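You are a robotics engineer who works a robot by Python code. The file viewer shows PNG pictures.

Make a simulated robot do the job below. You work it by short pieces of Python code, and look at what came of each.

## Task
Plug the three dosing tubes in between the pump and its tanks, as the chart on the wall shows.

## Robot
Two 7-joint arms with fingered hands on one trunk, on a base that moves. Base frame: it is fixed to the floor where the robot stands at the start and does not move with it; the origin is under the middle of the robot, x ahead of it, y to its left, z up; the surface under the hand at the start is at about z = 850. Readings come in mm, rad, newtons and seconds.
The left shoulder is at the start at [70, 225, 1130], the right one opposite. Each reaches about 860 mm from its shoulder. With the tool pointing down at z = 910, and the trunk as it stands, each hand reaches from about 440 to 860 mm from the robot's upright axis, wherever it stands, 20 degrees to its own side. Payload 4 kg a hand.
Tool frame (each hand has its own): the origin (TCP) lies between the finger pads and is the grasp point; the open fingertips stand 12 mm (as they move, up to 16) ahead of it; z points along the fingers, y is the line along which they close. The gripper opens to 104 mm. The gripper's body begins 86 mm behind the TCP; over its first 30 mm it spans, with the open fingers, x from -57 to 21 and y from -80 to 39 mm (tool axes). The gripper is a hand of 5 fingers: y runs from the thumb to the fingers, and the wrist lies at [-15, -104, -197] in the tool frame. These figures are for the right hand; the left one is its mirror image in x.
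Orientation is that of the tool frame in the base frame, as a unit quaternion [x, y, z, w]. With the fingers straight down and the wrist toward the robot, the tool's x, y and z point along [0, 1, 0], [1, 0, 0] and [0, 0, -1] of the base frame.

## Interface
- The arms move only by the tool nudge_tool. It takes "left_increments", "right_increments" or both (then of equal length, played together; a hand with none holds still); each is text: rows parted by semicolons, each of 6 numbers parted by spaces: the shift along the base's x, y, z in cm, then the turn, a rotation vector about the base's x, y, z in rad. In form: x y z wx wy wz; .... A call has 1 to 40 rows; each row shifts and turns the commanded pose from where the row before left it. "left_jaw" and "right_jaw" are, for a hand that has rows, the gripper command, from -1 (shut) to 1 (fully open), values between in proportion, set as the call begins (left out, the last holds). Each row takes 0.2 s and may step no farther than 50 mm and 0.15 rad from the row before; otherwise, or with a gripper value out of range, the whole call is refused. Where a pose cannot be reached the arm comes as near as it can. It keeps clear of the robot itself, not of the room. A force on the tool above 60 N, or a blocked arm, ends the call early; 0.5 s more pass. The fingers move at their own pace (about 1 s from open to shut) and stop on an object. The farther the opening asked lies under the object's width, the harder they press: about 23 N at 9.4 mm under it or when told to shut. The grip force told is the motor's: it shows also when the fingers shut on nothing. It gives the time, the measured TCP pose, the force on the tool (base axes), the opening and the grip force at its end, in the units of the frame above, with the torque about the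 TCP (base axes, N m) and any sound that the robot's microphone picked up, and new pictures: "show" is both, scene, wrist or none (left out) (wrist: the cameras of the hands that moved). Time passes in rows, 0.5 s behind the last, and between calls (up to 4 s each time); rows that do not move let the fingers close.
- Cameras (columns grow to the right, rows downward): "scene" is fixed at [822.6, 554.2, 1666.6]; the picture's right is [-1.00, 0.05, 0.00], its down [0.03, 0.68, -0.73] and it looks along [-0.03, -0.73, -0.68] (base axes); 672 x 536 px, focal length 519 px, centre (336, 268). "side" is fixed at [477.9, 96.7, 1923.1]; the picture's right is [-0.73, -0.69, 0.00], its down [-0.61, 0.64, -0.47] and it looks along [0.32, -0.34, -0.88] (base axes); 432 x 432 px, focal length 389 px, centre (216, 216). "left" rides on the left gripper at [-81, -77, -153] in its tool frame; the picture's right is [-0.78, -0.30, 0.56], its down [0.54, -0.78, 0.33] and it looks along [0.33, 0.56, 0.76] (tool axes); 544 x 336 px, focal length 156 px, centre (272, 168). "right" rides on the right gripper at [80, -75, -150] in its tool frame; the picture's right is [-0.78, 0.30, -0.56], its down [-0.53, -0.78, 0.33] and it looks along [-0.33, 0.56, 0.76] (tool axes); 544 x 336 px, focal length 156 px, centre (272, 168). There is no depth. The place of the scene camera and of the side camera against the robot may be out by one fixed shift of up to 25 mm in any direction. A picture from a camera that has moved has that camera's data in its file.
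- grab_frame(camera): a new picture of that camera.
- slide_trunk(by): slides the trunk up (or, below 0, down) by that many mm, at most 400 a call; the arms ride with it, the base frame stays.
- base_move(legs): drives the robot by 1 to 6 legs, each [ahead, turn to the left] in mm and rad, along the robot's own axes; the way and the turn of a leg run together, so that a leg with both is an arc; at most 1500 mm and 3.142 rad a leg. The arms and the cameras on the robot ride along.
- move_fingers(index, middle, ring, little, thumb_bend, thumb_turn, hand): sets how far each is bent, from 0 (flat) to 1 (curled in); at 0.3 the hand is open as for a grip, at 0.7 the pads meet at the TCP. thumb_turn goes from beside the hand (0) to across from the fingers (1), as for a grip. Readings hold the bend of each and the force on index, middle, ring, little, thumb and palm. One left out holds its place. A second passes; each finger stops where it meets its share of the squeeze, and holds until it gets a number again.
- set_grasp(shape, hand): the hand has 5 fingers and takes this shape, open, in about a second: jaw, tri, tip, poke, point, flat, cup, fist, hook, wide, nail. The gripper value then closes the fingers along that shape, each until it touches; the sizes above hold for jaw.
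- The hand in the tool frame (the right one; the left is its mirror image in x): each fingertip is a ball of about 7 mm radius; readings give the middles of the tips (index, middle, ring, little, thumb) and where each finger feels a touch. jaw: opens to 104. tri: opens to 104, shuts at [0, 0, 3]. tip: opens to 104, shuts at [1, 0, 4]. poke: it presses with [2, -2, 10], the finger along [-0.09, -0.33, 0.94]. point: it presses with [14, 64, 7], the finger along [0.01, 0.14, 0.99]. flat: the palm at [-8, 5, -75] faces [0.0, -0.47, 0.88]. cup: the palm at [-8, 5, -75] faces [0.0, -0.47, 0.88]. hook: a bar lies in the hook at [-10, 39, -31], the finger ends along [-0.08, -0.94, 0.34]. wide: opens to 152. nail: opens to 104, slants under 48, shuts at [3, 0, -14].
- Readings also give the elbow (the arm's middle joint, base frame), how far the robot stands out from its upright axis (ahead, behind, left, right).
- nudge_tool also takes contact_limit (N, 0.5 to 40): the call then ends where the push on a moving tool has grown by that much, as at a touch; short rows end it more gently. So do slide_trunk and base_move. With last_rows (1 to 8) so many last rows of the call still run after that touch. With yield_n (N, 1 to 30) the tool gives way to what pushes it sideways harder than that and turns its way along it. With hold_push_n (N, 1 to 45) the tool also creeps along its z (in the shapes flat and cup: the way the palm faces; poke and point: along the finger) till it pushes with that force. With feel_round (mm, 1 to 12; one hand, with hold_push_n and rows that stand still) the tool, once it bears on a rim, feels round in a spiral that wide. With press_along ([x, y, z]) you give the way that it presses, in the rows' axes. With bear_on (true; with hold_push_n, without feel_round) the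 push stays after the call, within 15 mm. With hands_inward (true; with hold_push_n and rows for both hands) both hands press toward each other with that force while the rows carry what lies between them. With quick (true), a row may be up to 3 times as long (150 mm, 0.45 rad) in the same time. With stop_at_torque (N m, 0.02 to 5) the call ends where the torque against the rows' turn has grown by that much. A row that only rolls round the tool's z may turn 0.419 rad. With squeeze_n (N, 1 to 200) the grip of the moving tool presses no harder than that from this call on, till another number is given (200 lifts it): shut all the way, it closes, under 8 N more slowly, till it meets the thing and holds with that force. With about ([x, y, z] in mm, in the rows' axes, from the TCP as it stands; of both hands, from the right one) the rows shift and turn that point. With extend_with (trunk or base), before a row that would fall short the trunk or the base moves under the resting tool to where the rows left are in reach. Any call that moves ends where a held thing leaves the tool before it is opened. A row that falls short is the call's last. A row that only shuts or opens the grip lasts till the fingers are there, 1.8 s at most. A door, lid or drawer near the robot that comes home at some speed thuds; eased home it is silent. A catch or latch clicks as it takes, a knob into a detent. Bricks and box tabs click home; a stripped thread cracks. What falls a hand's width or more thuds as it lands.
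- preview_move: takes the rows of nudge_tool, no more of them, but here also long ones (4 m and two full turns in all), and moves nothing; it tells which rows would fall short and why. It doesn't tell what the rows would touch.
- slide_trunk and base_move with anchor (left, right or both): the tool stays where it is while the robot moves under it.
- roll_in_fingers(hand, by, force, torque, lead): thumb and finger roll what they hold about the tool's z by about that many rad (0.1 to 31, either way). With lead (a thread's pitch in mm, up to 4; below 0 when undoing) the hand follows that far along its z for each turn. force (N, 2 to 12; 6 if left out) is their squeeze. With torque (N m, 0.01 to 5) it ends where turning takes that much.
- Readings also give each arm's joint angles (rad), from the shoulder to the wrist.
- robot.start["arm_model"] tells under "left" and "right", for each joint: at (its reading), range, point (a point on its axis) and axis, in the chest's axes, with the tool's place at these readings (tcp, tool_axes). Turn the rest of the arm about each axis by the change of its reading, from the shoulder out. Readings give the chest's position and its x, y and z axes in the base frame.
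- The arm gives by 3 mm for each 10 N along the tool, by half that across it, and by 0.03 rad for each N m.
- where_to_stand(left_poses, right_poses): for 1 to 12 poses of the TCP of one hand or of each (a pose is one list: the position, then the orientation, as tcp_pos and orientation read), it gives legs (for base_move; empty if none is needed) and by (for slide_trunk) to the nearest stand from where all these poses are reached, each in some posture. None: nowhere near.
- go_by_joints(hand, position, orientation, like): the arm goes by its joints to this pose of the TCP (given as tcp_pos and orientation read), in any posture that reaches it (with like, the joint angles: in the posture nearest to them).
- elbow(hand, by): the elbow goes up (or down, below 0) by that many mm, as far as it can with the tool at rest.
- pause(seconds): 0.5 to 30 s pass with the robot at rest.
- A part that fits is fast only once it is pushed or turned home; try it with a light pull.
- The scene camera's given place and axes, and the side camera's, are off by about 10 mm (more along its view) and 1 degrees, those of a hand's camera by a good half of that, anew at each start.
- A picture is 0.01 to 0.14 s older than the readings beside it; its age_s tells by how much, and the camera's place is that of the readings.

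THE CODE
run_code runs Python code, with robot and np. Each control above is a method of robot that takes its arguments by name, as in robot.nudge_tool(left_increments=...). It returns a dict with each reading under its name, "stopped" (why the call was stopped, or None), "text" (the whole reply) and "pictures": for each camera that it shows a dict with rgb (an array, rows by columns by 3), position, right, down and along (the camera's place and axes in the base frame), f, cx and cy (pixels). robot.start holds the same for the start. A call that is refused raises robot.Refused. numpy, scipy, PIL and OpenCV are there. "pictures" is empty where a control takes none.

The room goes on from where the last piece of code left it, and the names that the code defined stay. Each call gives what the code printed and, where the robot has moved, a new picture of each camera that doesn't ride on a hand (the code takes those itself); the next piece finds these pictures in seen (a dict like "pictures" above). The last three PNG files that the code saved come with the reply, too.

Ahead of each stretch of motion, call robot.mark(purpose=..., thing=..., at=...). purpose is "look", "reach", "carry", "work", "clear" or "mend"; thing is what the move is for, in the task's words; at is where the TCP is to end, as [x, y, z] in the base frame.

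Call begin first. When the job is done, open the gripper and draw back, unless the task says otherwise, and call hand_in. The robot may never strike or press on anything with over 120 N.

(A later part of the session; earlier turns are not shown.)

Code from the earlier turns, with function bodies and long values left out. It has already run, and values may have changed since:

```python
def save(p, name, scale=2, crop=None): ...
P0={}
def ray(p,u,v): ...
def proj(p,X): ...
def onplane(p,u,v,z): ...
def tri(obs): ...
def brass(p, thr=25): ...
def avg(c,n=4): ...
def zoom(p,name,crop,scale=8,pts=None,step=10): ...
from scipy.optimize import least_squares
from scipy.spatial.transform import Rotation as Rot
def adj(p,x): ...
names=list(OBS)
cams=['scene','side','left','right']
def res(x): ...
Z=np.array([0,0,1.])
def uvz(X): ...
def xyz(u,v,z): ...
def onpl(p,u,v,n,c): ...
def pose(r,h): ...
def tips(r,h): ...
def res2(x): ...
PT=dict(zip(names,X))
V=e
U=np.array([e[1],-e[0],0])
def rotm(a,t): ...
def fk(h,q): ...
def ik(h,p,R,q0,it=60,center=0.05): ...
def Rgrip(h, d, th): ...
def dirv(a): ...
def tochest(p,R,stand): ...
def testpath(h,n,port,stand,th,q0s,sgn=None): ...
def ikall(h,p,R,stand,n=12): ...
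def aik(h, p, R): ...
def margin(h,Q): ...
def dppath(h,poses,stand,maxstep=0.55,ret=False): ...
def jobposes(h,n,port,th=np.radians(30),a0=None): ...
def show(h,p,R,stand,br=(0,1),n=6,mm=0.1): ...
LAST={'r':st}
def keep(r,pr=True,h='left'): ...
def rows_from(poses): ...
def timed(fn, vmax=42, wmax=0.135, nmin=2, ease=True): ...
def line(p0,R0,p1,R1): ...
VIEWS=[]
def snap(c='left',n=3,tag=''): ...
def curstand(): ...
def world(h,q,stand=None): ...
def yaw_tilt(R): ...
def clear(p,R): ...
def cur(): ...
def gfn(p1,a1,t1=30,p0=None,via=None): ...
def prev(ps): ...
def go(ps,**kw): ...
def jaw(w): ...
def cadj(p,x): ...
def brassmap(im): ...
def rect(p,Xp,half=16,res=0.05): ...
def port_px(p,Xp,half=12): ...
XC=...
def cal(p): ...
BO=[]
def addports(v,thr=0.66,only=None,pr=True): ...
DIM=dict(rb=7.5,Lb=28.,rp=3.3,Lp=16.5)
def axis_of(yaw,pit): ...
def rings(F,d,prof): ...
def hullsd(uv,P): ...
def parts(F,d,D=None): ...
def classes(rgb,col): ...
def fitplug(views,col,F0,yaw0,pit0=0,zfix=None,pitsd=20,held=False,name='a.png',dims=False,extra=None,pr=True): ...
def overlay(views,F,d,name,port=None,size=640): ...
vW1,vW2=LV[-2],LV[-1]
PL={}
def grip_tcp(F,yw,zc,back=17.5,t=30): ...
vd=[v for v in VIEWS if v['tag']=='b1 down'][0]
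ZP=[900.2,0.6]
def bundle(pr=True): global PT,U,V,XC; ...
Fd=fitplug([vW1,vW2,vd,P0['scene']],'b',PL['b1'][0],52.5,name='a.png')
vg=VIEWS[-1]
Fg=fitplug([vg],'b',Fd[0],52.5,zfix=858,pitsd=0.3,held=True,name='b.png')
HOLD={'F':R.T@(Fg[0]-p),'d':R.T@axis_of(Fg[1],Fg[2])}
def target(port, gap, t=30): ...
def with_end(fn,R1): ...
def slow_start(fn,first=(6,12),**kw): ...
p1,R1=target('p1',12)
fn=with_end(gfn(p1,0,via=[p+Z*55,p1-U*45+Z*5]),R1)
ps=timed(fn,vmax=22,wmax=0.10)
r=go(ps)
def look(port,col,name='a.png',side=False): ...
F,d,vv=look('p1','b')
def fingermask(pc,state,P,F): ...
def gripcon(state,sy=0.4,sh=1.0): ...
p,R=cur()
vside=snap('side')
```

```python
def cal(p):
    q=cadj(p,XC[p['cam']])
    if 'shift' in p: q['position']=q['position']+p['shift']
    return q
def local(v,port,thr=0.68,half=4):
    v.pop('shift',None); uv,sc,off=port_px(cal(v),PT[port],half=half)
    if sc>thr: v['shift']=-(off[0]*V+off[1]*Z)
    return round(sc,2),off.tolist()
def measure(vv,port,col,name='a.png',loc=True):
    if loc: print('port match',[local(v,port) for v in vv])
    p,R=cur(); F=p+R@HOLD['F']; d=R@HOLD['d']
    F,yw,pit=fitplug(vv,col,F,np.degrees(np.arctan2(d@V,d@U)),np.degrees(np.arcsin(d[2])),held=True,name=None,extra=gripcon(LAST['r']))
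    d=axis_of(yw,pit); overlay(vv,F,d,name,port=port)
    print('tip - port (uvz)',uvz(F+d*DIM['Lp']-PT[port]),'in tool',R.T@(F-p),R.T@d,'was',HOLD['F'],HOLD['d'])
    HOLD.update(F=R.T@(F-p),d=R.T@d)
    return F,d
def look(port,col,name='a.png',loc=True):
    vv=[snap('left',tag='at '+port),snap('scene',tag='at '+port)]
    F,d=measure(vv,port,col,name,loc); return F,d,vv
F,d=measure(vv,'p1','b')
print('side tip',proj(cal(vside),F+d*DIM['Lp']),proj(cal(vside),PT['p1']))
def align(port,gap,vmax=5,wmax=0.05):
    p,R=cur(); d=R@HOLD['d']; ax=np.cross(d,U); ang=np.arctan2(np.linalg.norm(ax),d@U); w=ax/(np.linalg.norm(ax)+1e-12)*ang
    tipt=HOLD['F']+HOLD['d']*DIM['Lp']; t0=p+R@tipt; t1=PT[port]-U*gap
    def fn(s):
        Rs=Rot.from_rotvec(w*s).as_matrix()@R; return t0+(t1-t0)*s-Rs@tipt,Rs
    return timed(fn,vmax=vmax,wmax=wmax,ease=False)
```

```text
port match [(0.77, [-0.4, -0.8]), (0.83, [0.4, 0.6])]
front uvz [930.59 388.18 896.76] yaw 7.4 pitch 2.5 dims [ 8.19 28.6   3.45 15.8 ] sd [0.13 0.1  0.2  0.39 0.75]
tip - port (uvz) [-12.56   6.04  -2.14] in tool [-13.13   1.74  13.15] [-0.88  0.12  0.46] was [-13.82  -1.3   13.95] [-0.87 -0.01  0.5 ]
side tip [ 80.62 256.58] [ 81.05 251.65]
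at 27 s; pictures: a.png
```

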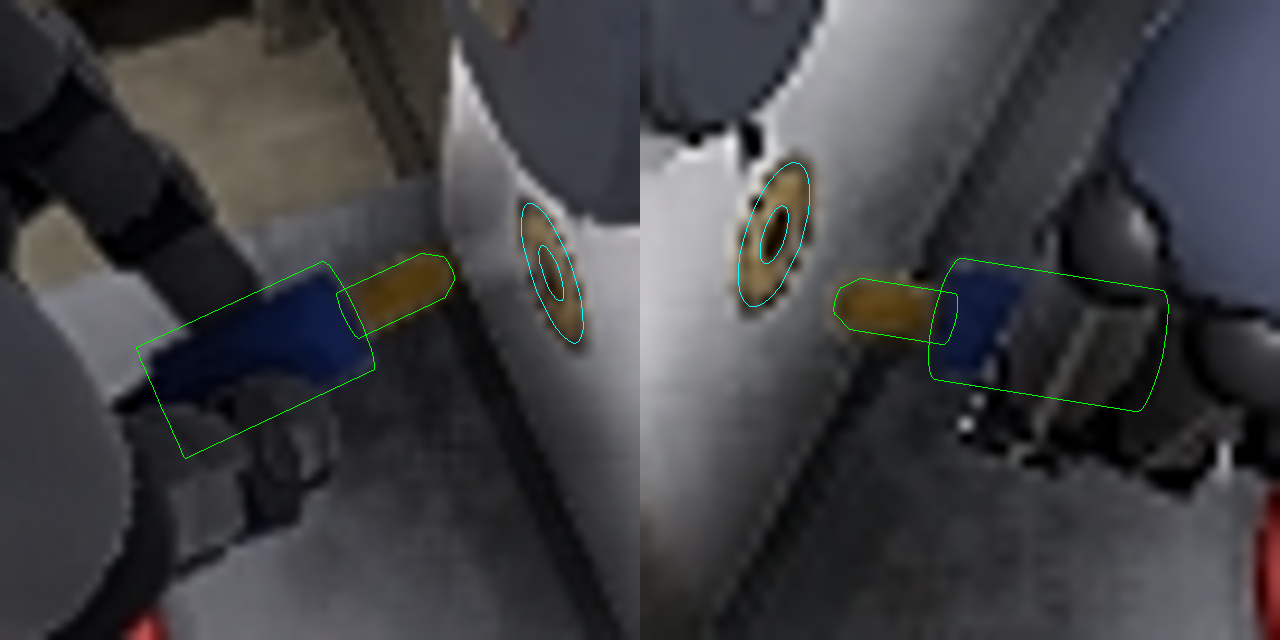

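```python
ps=align('p1',7); print(len(ps))
r=go(ps); print(r['left_fingertips'],r['left_finger forces'],r.get('left_touch'))
F,d,vv=look('p1','b')
```

```text
4
t 28.0 stop None | uvz [919.  384.2 906.4] F(uvz) [-1.3 -0.  -0.1] w 12.1 g 10.4 q [ 0.02  0.49  0.65  1.4  -0.21 -1.18  1.59] elb [ 495.  258. 1045.]
[[-0.8, 10.7, 2.7], [7.2, -3.1, -58.4], [24.7, -3.6, -66.5], [36.6, -4.7, -70.3], [-2.3, -12.2, 2.3]] [8.7, 0.0, 0.0, 0.0, 8.3, 0.1] [[-0.9, 6.9, 4.0], None, None, None, [-0.9, -7.1, 4.1]]
port match [(0.73, [-2.2, 4.0]), (0.7, [0.2, 1.0])]
front uvz [937.09 383.6  900.4 ] yaw 0.4 pitch -0.9 dims [ 8.19 28.6   3.45 15.8 ] sd [0.13 0.1  0.21 0.38 0.75]
tip - port (uvz) [-5.91 -0.48  0.56] in tool [-13.22   1.68  13.7 ] [-0.87  0.13  0.47] was [-13.13   1.74  13.15] [-0.88  0.12  0.46]
at 28 s; pictures: scene, side, a.png
```

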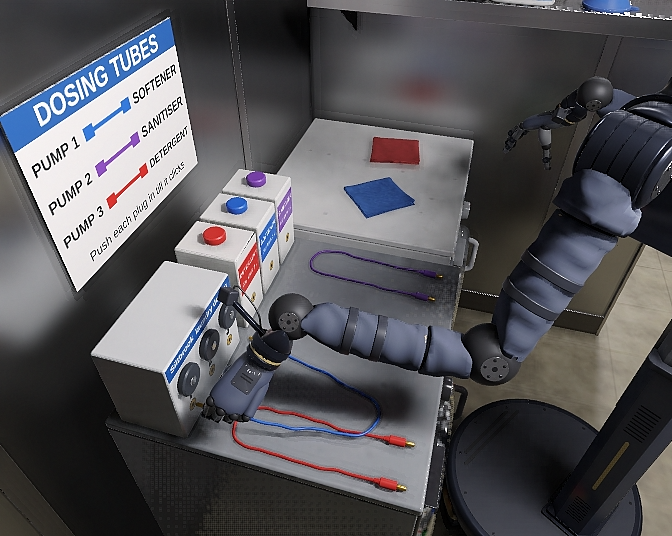

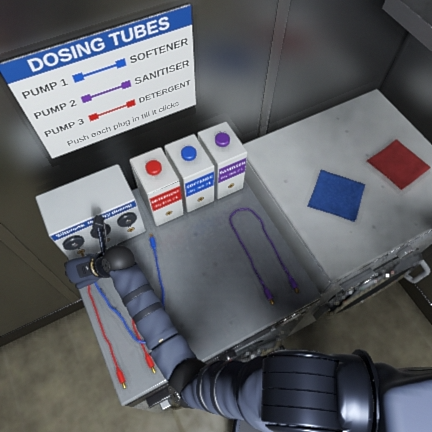

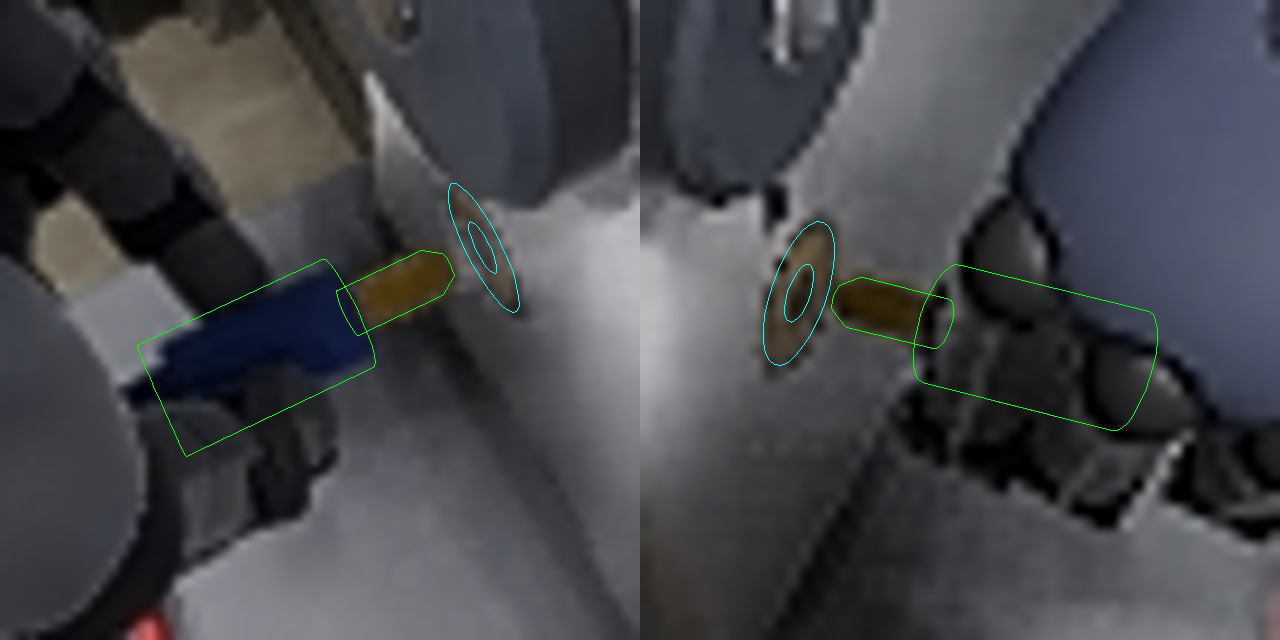

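```python
def push(dist,step=2.0,extra=np.zeros(3),**kw):
    n=int(np.ceil(abs(dist)/step)); d=(U*dist+extra)/n/10
    r=keep(robot.nudge_tool(left_increments='; '.join(['%.4f %.4f %.4f 0 0 0'%tuple(d)]*n),**kw))
    print('   ',r['left_fingertips'][0],r['left_fingertips'][4],r['left_finger forces'],r.get('left_touch'),[l for l in r['text'].split('\n') if any(k in l for k in('sound','click','heard','micro'))])
    p,R=cur(); return r
def tiperr(port):
    p,R=cur(); return uvz(p+R@(HOLD['F']+HOLD['d']*DIM['Lp'])-PT[port])
robot.mark(purpose='work',thing='blue dosing tube, push plug into pump port 1',at=list(map(float,cur()[0]+U*23)))
r=push(17,contact_limit=5); print(tiperr('p1'))
vv=[snap('left'),snap('scene')]; p,R=cur(); overlay(vv,p+R@HOLD['F'],R@HOLD['d'],'a.png',port='p1')
```

```text
t 30.1 stop stopped in row 8 (left hand): the force on the tool changed by as much as was asked; the commanded pose now lies on the row's line, as far along as the tool got | uvz [927.  381.8 906.4] F(uvz) [-2.1 -0.5  0.3] w 8.1 g 19.3 q [ 0.06  0.51  0.64  1.36 -0.22 -1.18  1.59] elb [ 507.  254. 1049.]
    [-1.2, 10.1, 4.1] [1.9, -11.3, 3.2] [17.3, 0.1, 0.0, 0.0, 17.7, 0.0] [[0.2, 6.9, 3.7], None, None, None, [2.0, -7.0, 4.7]] []
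[ 2.09 -2.82  0.42]
at 30 s; pictures: scene, side, a.png
```

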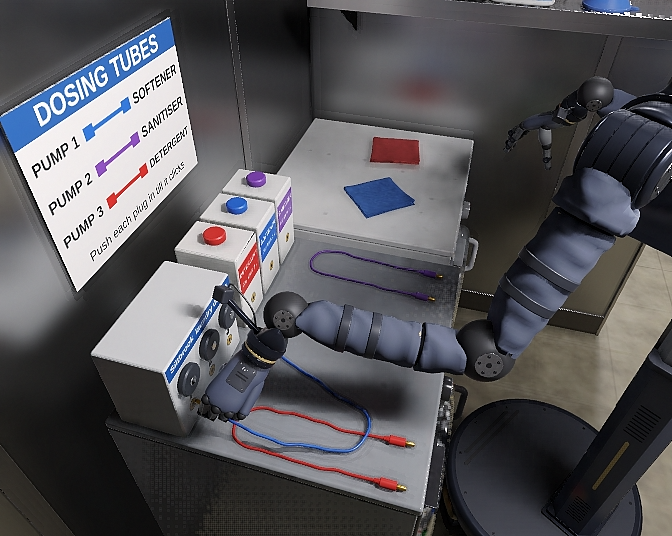

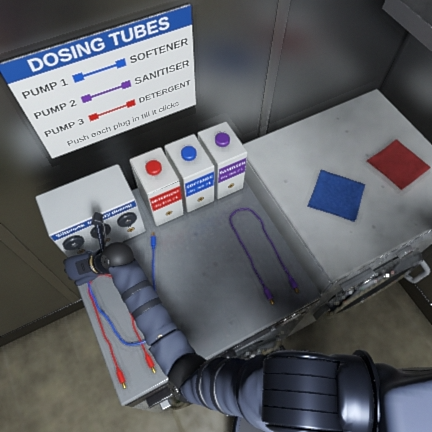

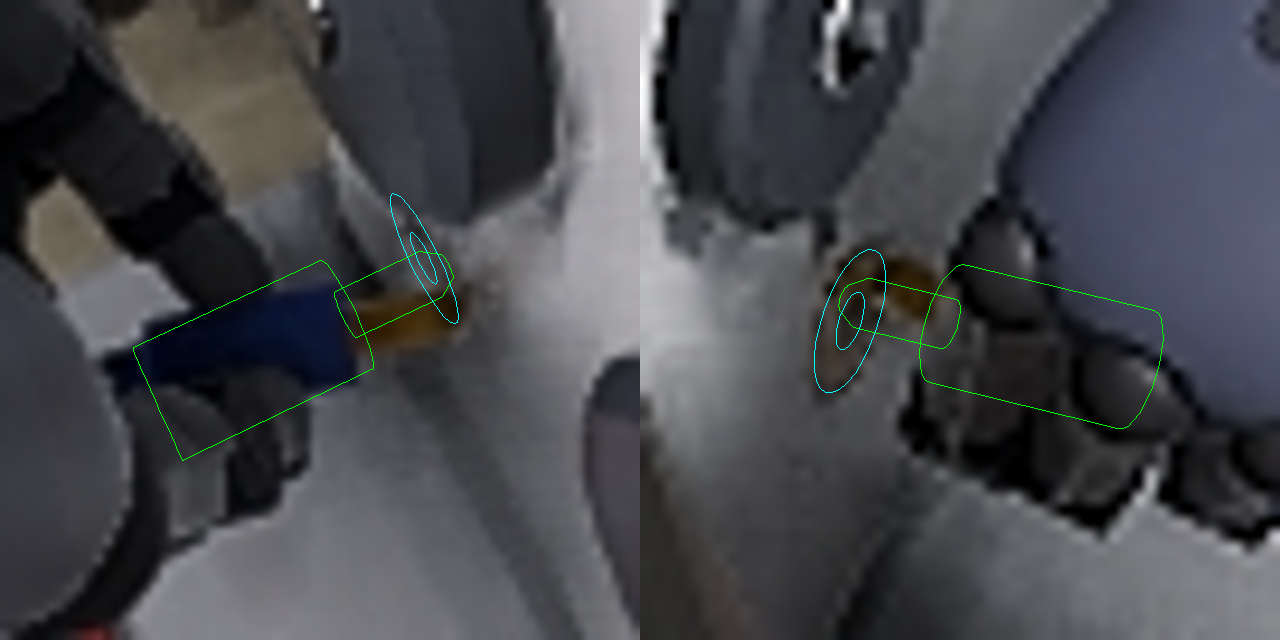

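```python
print(LAST['r']['text'])
print(yaw_tilt(cur()[1]), yaw_tilt(pose([v for v in VIEWS if v['tag']=='at p1'][-1]['state'],'left')[1]))
robot.mark(purpose='mend',thing='blue dosing tube, back the plug off pump port 1 and line it up again',at=list(map(float,cur()[0]-U*9)))
r=push(-9,step=3)
p,R=cur(); print(yaw_tilt(R))
HOLD['d']=Rot.from_rotvec([0,0,0.1]).as_matrix()@HOLD['d']
F,d,vv=look('p1','b',loc=False)
```

```text
time: 30.1
left_tcp_pos: [1000.8, 58.6, 906.4]
left_orientation: [0.219, 0.946, -0.053, 0.231]
left_contact_force: [-2.1, 0.2, 0.3]
left_ft_torque: [0.0, 0.01, -0.03]
left_grip_width: 8.1
left_grasp_force: 19.3
left_shape: tip
left_bend: [0.67, 1.0, 1.0, 1.0, 0.67, 1.0]
left_finger forces: [17.3, 0.1, 0.0, 0.0, 17.7, 0.0]
left_fingertips: [[-1.2, 10.1, 4.1], [8.1, -2.4, -58.7], [24.7, -3.6, -66.5], [36.9, -5.2, -70.3], [1.9, -11.3, 3.2]]
left_touch: [[0.2, 6.9, 3.7], -, -, -, [2.0, -7.0, 4.7]]
left_joint angles: [0.056, 0.506, 0.641, 1.36, -0.216, -1.178, 1.59]
left_elbow: [561.9, 75.0, 1048.6]
right_tcp_pos: [259.9, -576.2, 1002.8]
right_orientation: [0.945, 0.328, 0.001, 0.0]
right_contact_force: [-0.6, 0.2, 0.3]
right_ft_torque: [0.02, -0.01, -0.04]
right_grip_width: 103.7
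right_grasp_force: 0.1
right_shape: jaw
right_bend: [0.3, 0.3, 0.3, 0.3, 0.3, 0.97]
right_finger forces: [0.1, 0.0, 0.1, 0.0, 0.0, 0.0]
right_fingertips: [[5.9, 58.5, 2.9], [-10.9, 59.8, 3.8], [-27.9, 58.6, 0.1], [-43.0, 56.6, -18.2], [-0.3, -59.8, 1.7]]
right_joint angles: [0.045, 0.728, -0.272, 2.346, -2.756, 1.508, -2.485]
right_elbow: [-95.4, -441.2, 1079.8]
left joints allow a turn about the tool's z of: [2.793, -1.745]
trunk travel left (down, up): [-825.0, 115.0]
robot x, y, heading: [185.9, -89.1, -0.906]
stands out: [503.0, 270.0, 765.0, 518.0]
chest position: [186.4, -90.1, 1328.8]
chest axes: [[0.6203, -0.7844, 0.0], [0.7844, 0.6203, 0.0004], [-0.0003, -0.0003, 1.0]]
stopped in row 8 (left hand): the force on the tool changed by as much as was asked; the commanded pose now lies on the row's line, as far along as the tool got
(np.float64(-7.023565865808655), np.float64(27.432634246867668)) (np.float64(-7.146172332732362), np.float64(27.6684299937457))
t 31.1 stop None | uvz [917.6 383.1 907.8] F(uvz) [-0.3  0.5  0.3] w 9.8 g 10.3 q [ 0.02  0.49  0.66  1.41 -0.21 -1.19  1.59] elb [ 493.  257. 1046.]
    [-0.6, 11.1, 4.4] [-2.9, -12.2, 2.8] [9.6, 0.1, 0.0, 0.0, 9.1, 0.1] [[-0.9, 7.8, 4.8], None, None, None, [-0.6, -6.7, 3.3]] []
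(np.float64(-7.023565865808655), np.float64(27.432634246867668))
front uvz [933.59 383.59 901.11] yaw 3.0 pitch -2.2 dims [ 8.2  28.6   3.45 15.8 ] sd [0.14 0.1  0.22 0.42 0.81]
tip - port (uvz) [-9.44  0.23  0.92] in tool [-10.92   2.45  13.2 ] [-0.86  0.17  0.49] was [-13.22   1.68  13.7 ] [-0.88  0.04  0.47]
at 31 s; pictures: scene, side, a.png
```

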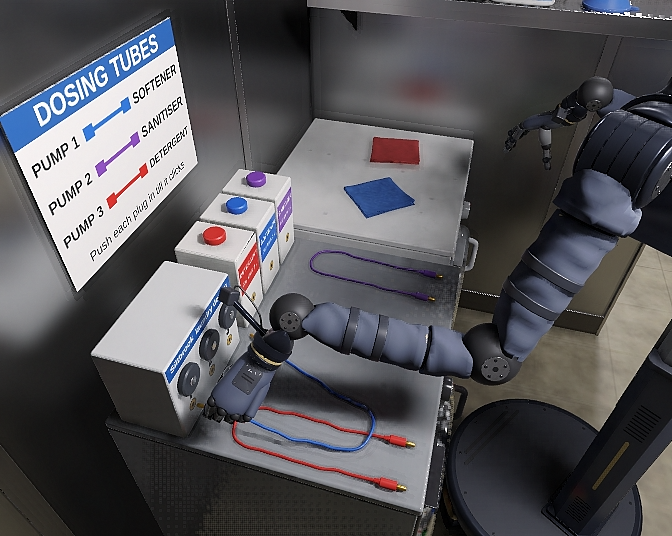

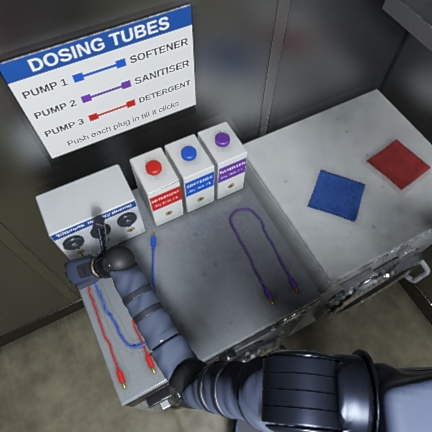

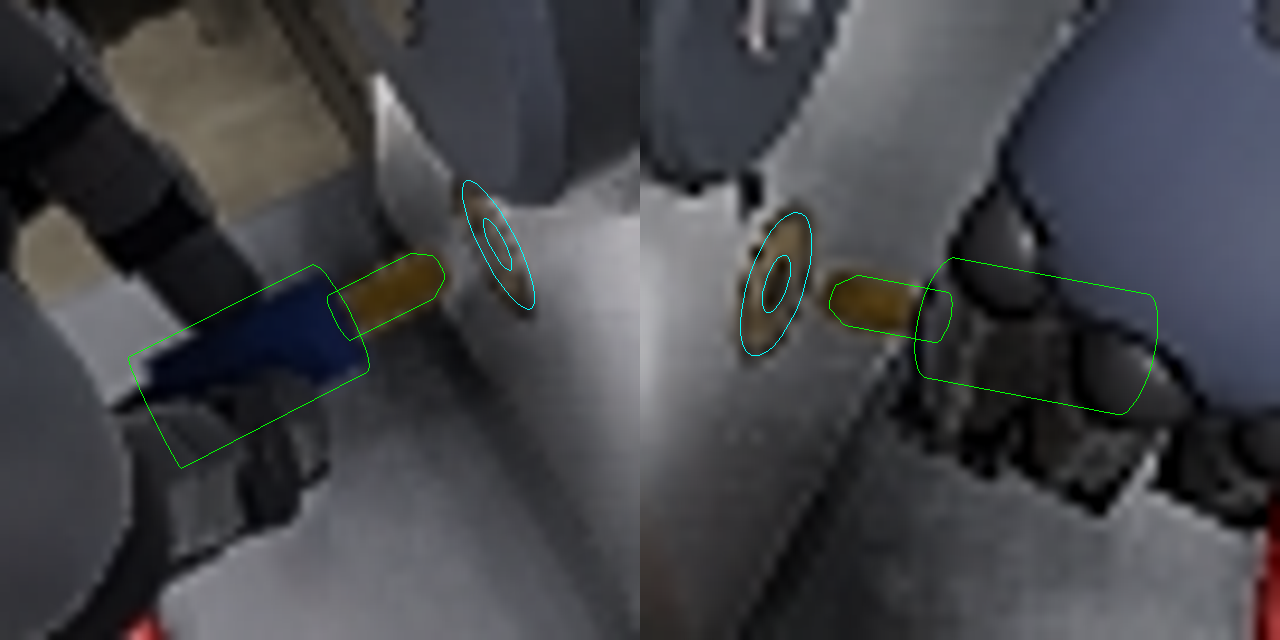

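```python
seen_ids=set()
for v in VIEWS:
    if v['cam']=='left' and id(v['state']) not in seen_ids and v['state']['time']>15:
        s_=v['state']; seen_ids.add(id(s_)); pf=world('left',s_['left_joint angles'],(186.5,-89.9,-0.9018,1329))[0]
        print(s_['time'],v['tag'],uvz(np.array(s_['left_tcp_pos'])),uvz(pf),uvz(pf-np.array(s_['left_tcp_pos'])),s_['chest position'],s_['robot x, y, heading'],s_['chest axes'][0])
vl=snap('left',n=6); vs=snap('scene',n=6); vd_=snap('side',n=6)
def bright(v,name,c,half,scale,gain=1.8):
    q=dict(v); q['rgb']=(255*np.clip((v['rgb']/255.*gain),0,1)**0.8).astype(np.uint8); c=[int(c[0]),int(c[1])]
    zoom(q,name,(c[0]-half,c[1]-half,c[0]+half,c[1]+half),scale,step=5)
for v,nm,h_,sc in [(vl,'a.png',25,20),(vs,'b.png',14,36),(vd_,'c.png',10,40)]:
    c=proj(cal(v),PT['p1']-U*10); print(proj(cal(v),PT['p1']),proj(cal(v),PT['p1']-U*9.4),proj(cal(v),PT['p1']-U*25)); bright(v,nm,c,h_,sc,1.6)
```

```text
16.8 W1 [750.38 155.29 945.4 ] [749.87 154.44 944.73] [-0.51 -0.85 -0.67] [186.6, -89.7, 1329.2] [185.9, -89.1, -0.904] [0.6205, -0.7842, 0.0001]
19.1 W2 [792.   245.92 897.6 ] [791.91 245.54 897.54] [-0.09 -0.38 -0.06] [186.9, -89.9, 1329.3] [185.9, -89.1, -0.904] [0.6205, -0.7842, -0.0002]
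21.6 b1 down [790.52 244.99 862.9 ] [792.06 245.03 862.08] [ 1.54  0.04 -0.82] [186.7, -89.9, 1329.2] [185.9, -89.1, -0.904] [0.6205, -0.7842, 0.0]
23.7 b1 grip [790.11 244.95 863.2 ] [791.62 244.99 862.08] [ 1.51  0.03 -1.12] [186.6, -89.8, 1329.3] [185.9, -89.1, -0.904] [0.6206, -0.7841, 0.0]
26.8 at p1 [912.64 386.23 901.5 ] [911.71 385.59 901.22] [-0.92 -0.64 -0.28] [186.9, -89.8, 1328.8] [185.9, -89.1, -0.904] [0.6205, -0.7842, -0.0001]
28.0 at p1 [918.95 384.18 906.4 ] [919.43 382.78 906.17] [ 0.48 -1.4  -0.23] [187.0, -89.7, 1328.8] [185.9, -89.1, -0.904] [0.6205, -0.7842, -0.0001]
30.1  [926.98 381.76 906.4 ] [927.82 382.73 905.68] [ 0.84  0.96 -0.72] [186.4, -90.1, 1328.8] [185.9, -89.1, -0.906] [0.6203, -0.7844, 0.0]
31.1 at p1 [917.64 383.09 907.8 ] [917.52 383.15 906.04] [-0.12  0.06 -1.76] [186.7, -89.8, 1328.8] [185.9, -89.1, -0.904] [0.6205, -0.7842, 0.0]
[303.84 184.97] [297.59 187.91] [287.07 192.85]
[193.09 404.07] [198.06 405.38] [206.35 407.56]
[ 81.05 251.65] [ 82.12 254.43] [ 83.91 259.09]
at 31 s; pictures: a.png, b.png, c.png
```

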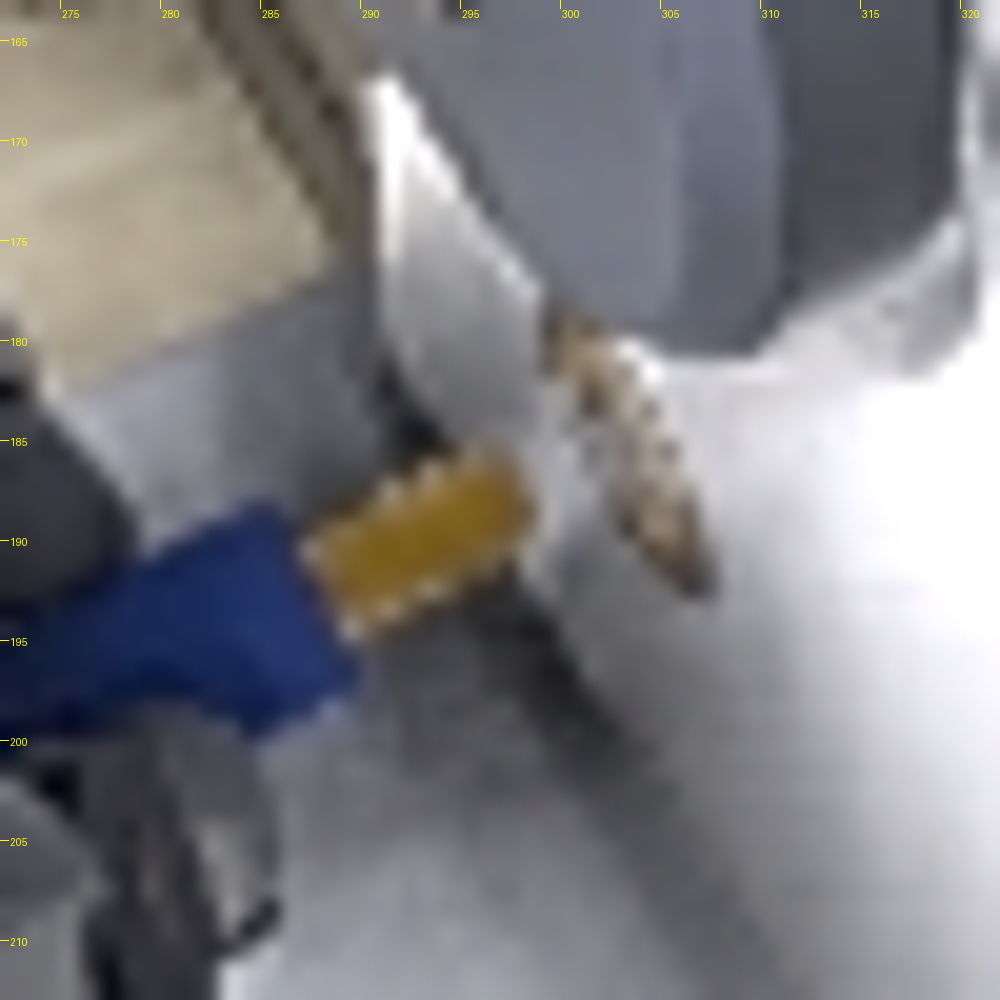

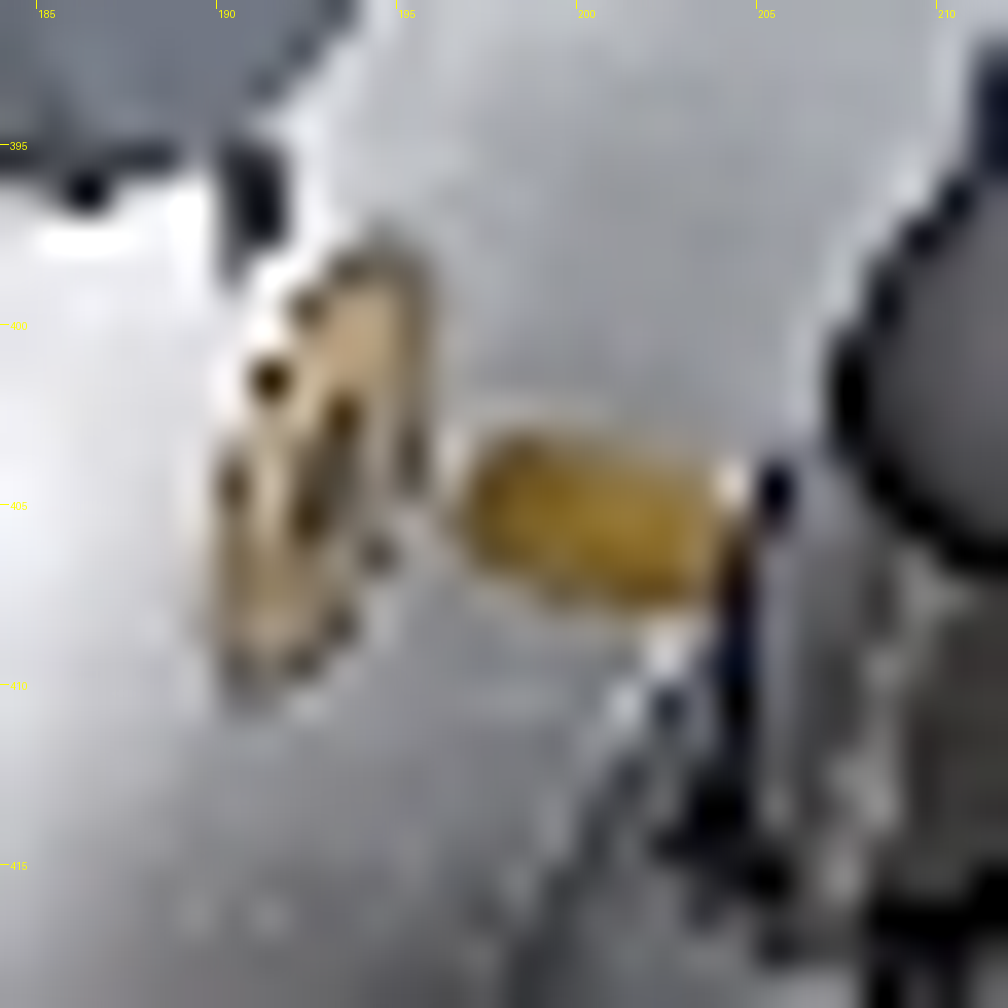

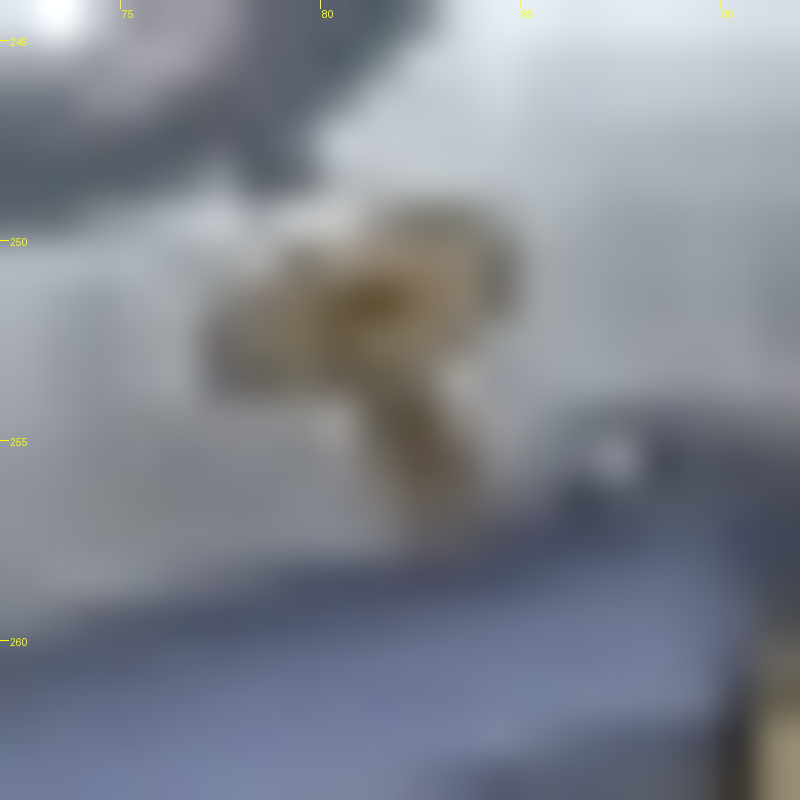

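```python
ST0=(186.65,-89.85,-0.9018,1329.0)
def fkpose(s_):
    st_=(ST0[0],ST0[1],ST0[2],s_['chest position'][2]); p,R,_=world('left',s_['left_joint angles'],st_); return p,R
ss=[]; 
for v in VIEWS:
    if v['cam']=='left' and v['state']['time']>15 and not any(v['state'] is x for x in ss): ss.append(v['state'])
OFFP=np.mean([pose(s_,'left')[0]-fkpose(s_)[0] for s_ in ss],0); W_=np.array([Rot.from_matrix(pose(s_,'left')[1]@fkpose(s_)[1].T).as_rotvec() for s_ in ss]); OFFR=W_.mean(0)
print(OFFP,OFFR*1000,W_.std(0)*1000)
def bpose(s_):
    p0,R0=pose(s_,'left'); p,R=fkpose(s_); p=p+OFFP; R=Rot.from_rotvec(OFFR).as_matrix()@R
    w=Rot.from_matrix(R0@R.T).as_rotvec(); return p+0.2*(p0-p),Rot.from_rotvec(0.4*w).as_matrix()@R
for v in VIEWS:
    if v['cam']=='left':
        p,R=pose(v['state'],'left'); print(v['tag'],R.T@(v['position']-p),np.round(R.T@v['along'],4).tolist())
robot.mark(purpose='work',thing='blue dosing tube, push plug into pump port 1',at=list(map(float,cur()[0]+U*25)))
r=push(13,step=1.6,extra=V*0.4,contact_limit=2.5); print(uvz(bpose(r)[0]))
vl=snap('left'); vs=snap('scene')
for v,nm,h_,sc in [(vl,'a.png',25,16),(vs,'b.png',14,28)]:
    c=proj(cal(v),PT['p1']-U*10); bright(v,nm,c,h_,sc,1.6)
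```

```text
[-0.38  0.32  0.68] [ 0.05  0.75 -0.07] [1.57 0.76 1.  ]
start [ -80.17  -76.34 -153.61] [0.3321, 0.5554, 0.7625]
up [ -80.66  -76.85 -154.61] [0.3318, 0.5556, 0.7624]
stand [ -81.1   -77.37 -153.01] [0.3358, 0.5549, 0.7611]
tip [ -81.17  -77.3  -152.91] [0.336, 0.5552, 0.7609]
W1 [ -80.05  -75.59 -154.72] [0.3335, 0.5577, 0.76]
W2 [ -83.62  -74.96 -154.61] [0.3347, 0.5554, 0.7613]
b1 down [ -82.68  -75.96 -153.33] [0.3356, 0.5532, 0.7625]
b1 grip [ -82.68  -76.24 -153.21] [0.3354, 0.5541, 0.762]
at p1 [ -80.16  -76.93 -155.17] [0.3322, 0.5553, 0.7624]
at p1 [ -82.88  -76.56 -153.5 ] [0.3348, 0.5565, 0.7605]
 [ -83.1   -75.14 -153.88] [0.3336, 0.5577, 0.7601]
at p1 [ -79.6   -75.6  -154.13] [0.335, 0.556, 0.7607]
 [ -79.6   -75.6  -154.13] [0.335, 0.556, 0.7607]
t 33.7 stop stopped in row 9 (left hand): the force on the tool changed by as much as was asked; the commanded pose now lies on the row's line, as far along as the tool got | uvz [931.8 385.2 907.4] F(uvz) [ 0.1 -0.4 -0.2] w 9.0 g 13.8 q [ 0.07  0.51  0.64  1.35 -0.22 -1.17  1.58] elb [ 508.  252. 1048.]
    [-0.6, 11.1, 4.4] [-1.2, -11.6, 2.6] [12.1, 0.0, 0.0, 0.0, 11.1, 0.0] [[-0.7, 7.3, 4.5], None, None, None, [0.5, -7.4, 4.0]] []
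[930.52 384.85 906.98]
at 34 s; pictures: scene, side, a.png, b.png
```

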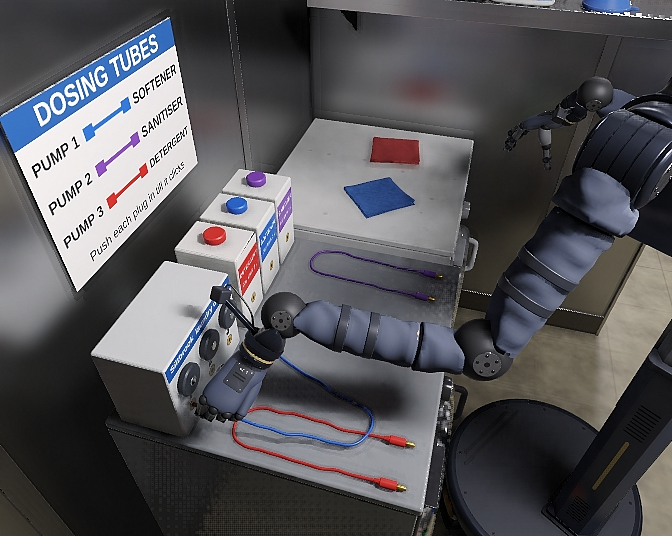

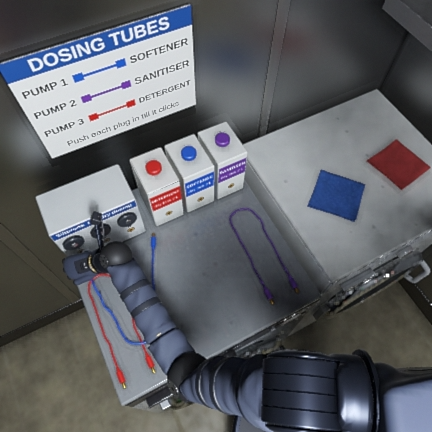

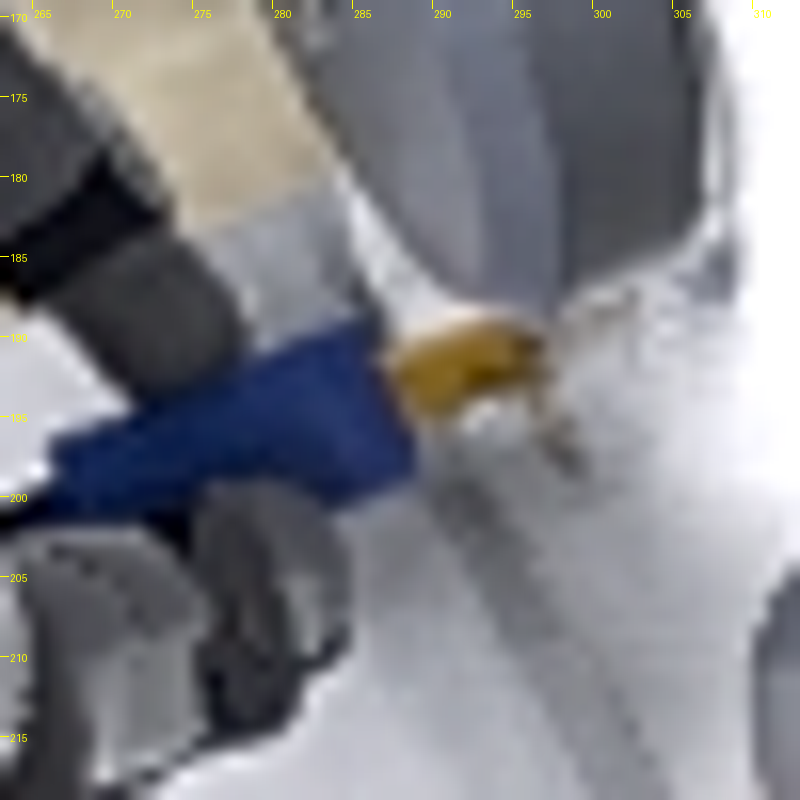

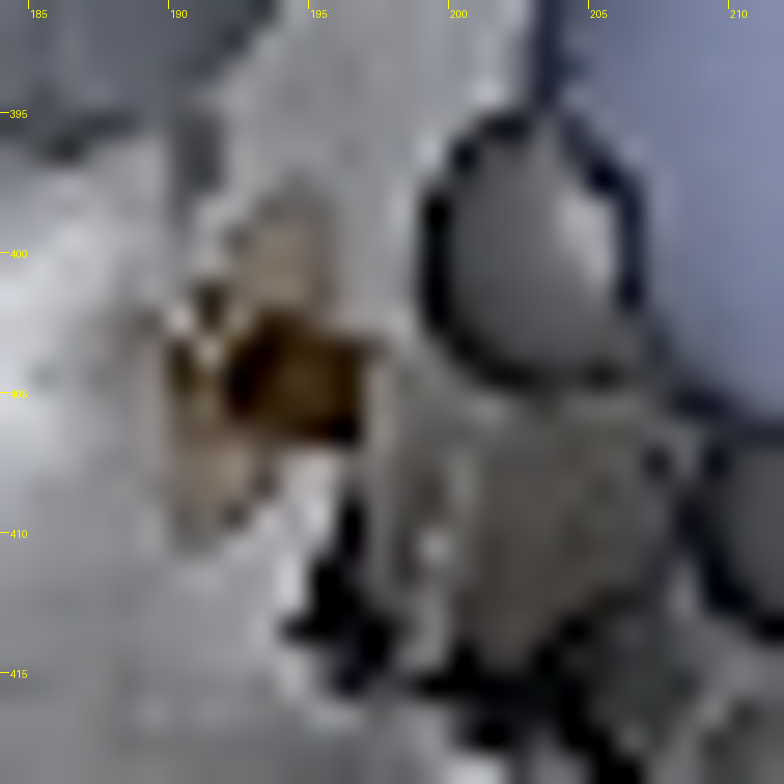

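```python
r=push(15,step=1.5,extra=-V*0.7-Z*1.2,contact_limit=14); print(uvz(bpose(r)[0])); print(r['text'][-400:]); print([k for k in r.keys() if not k.startswith(('left','right'))])
vl=snap('left'); vs=snap('scene')
for v,nm,h_,sc in [(vl,'a.png',25,16),(vs,'b.png',14,28)]:
    c=proj(cal(v),PT['p1']-U*10); bright(v,nm,c,h_,sc,1.6)
```

```text
t 36.4 stop stopped in row 10 (left hand): the force on the tool changed by as much as was asked; the commanded pose now lies on the row's line, as far along as the tool got | uvz [937.9 384.7 907.1] F(uvz) [-4.1  2.   1.1] w 9.0 g 22.8 q [ 0.1   0.52  0.63  1.3  -0.23 -1.17  1.58] elb [ 516.  252. 1052.]
    [-1.4, 10.1, 3.4] [-0.7, -11.0, 2.8] [21.3, 0.0, 0.0, 0.0, 19.8, 0.0] [[-1.0, 6.8, 3.5], None, None, None, [-0.9, -7.4, 2.9]] []
[937.71 385.24 906.83]
wn, up): [-825.0, 115.0]
robot x, y, heading: [186.0, -89.1, -0.906]
stands out: [502.0, 270.0, 772.0, 519.0]
chest position: [186.1, -89.2, 1330.5]
chest axes: [[0.6202, -0.7844, 0.0011], [0.7844, 0.6202, 0.0006], [-0.0012, 0.0005, 1.0]]
stopped in row 10 (left hand): the force on the tool changed by as much as was asked; the commanded pose now lies on the row's line, as far along as the tool got
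['stopped', 'text', 'time', 'trunk travel left (down, up)', 'robot x, y, heading', 'stands out', 'chest position', 'chest axes', 'stopped in row 10 (left hand)', 'pictures']
at 36 s; pictures: scene, side, a.png, b.png
```

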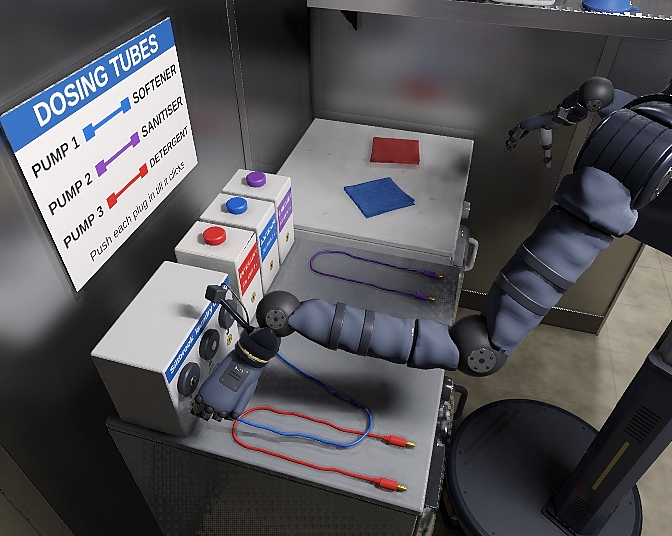

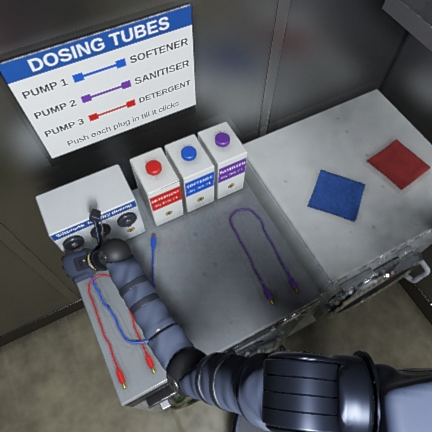

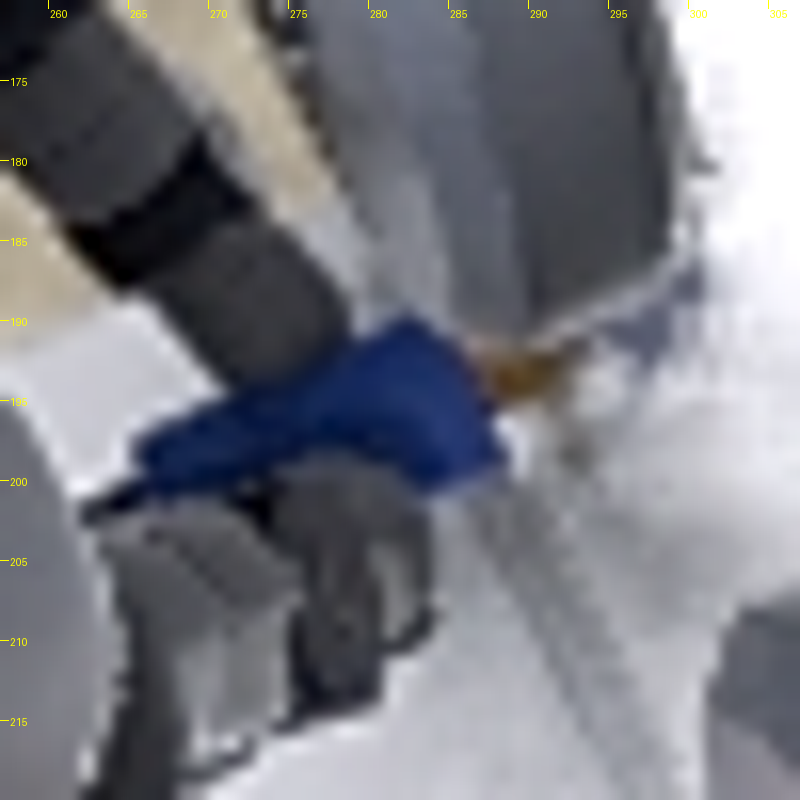

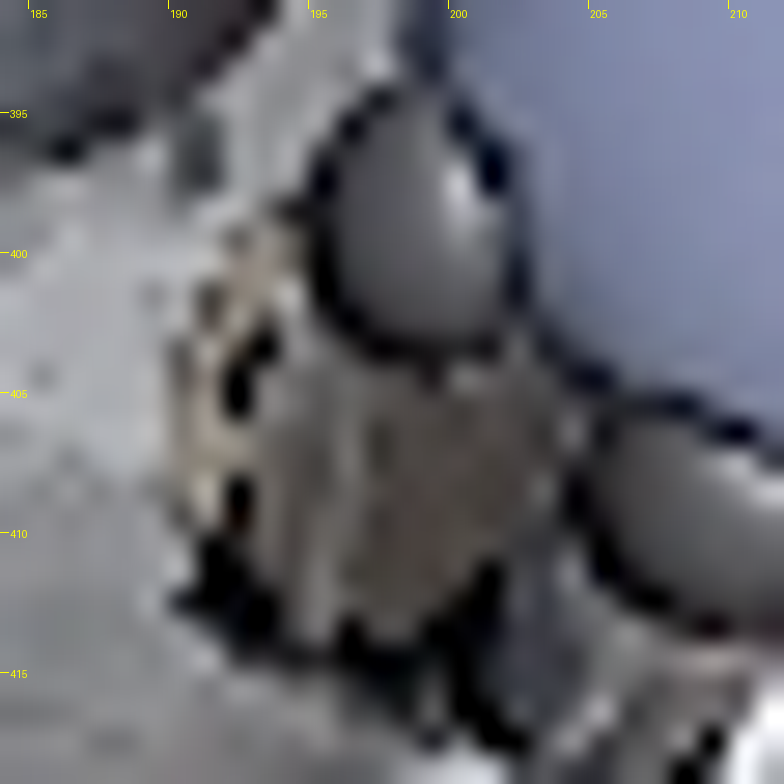

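```python
r=LAST['r']; print(uvz(np.array(r['left_ft_torque'])),uvz(np.array(r['left_contact_force'])),yaw_tilt(cur()[1]))
p,R=bpose(r); print('cam',uvz(p+R@np.array([-81,-77,-153.])))
zoom(vs,'a.png',(160,270,300,430),7); save(vl,'b.png',2.5); zoom(snap('side'),'c.png',(50,190,150,290),10)
```

```text
[-0.02  0.02  0.09] [-4.07  1.98  1.1 ] (np.float64(-6.774624458727194), np.float64(27.06649887591906))
cam [ 931.6   308.55 1079.98]
at 36 s; pictures: a.png, b.png, c.png
```

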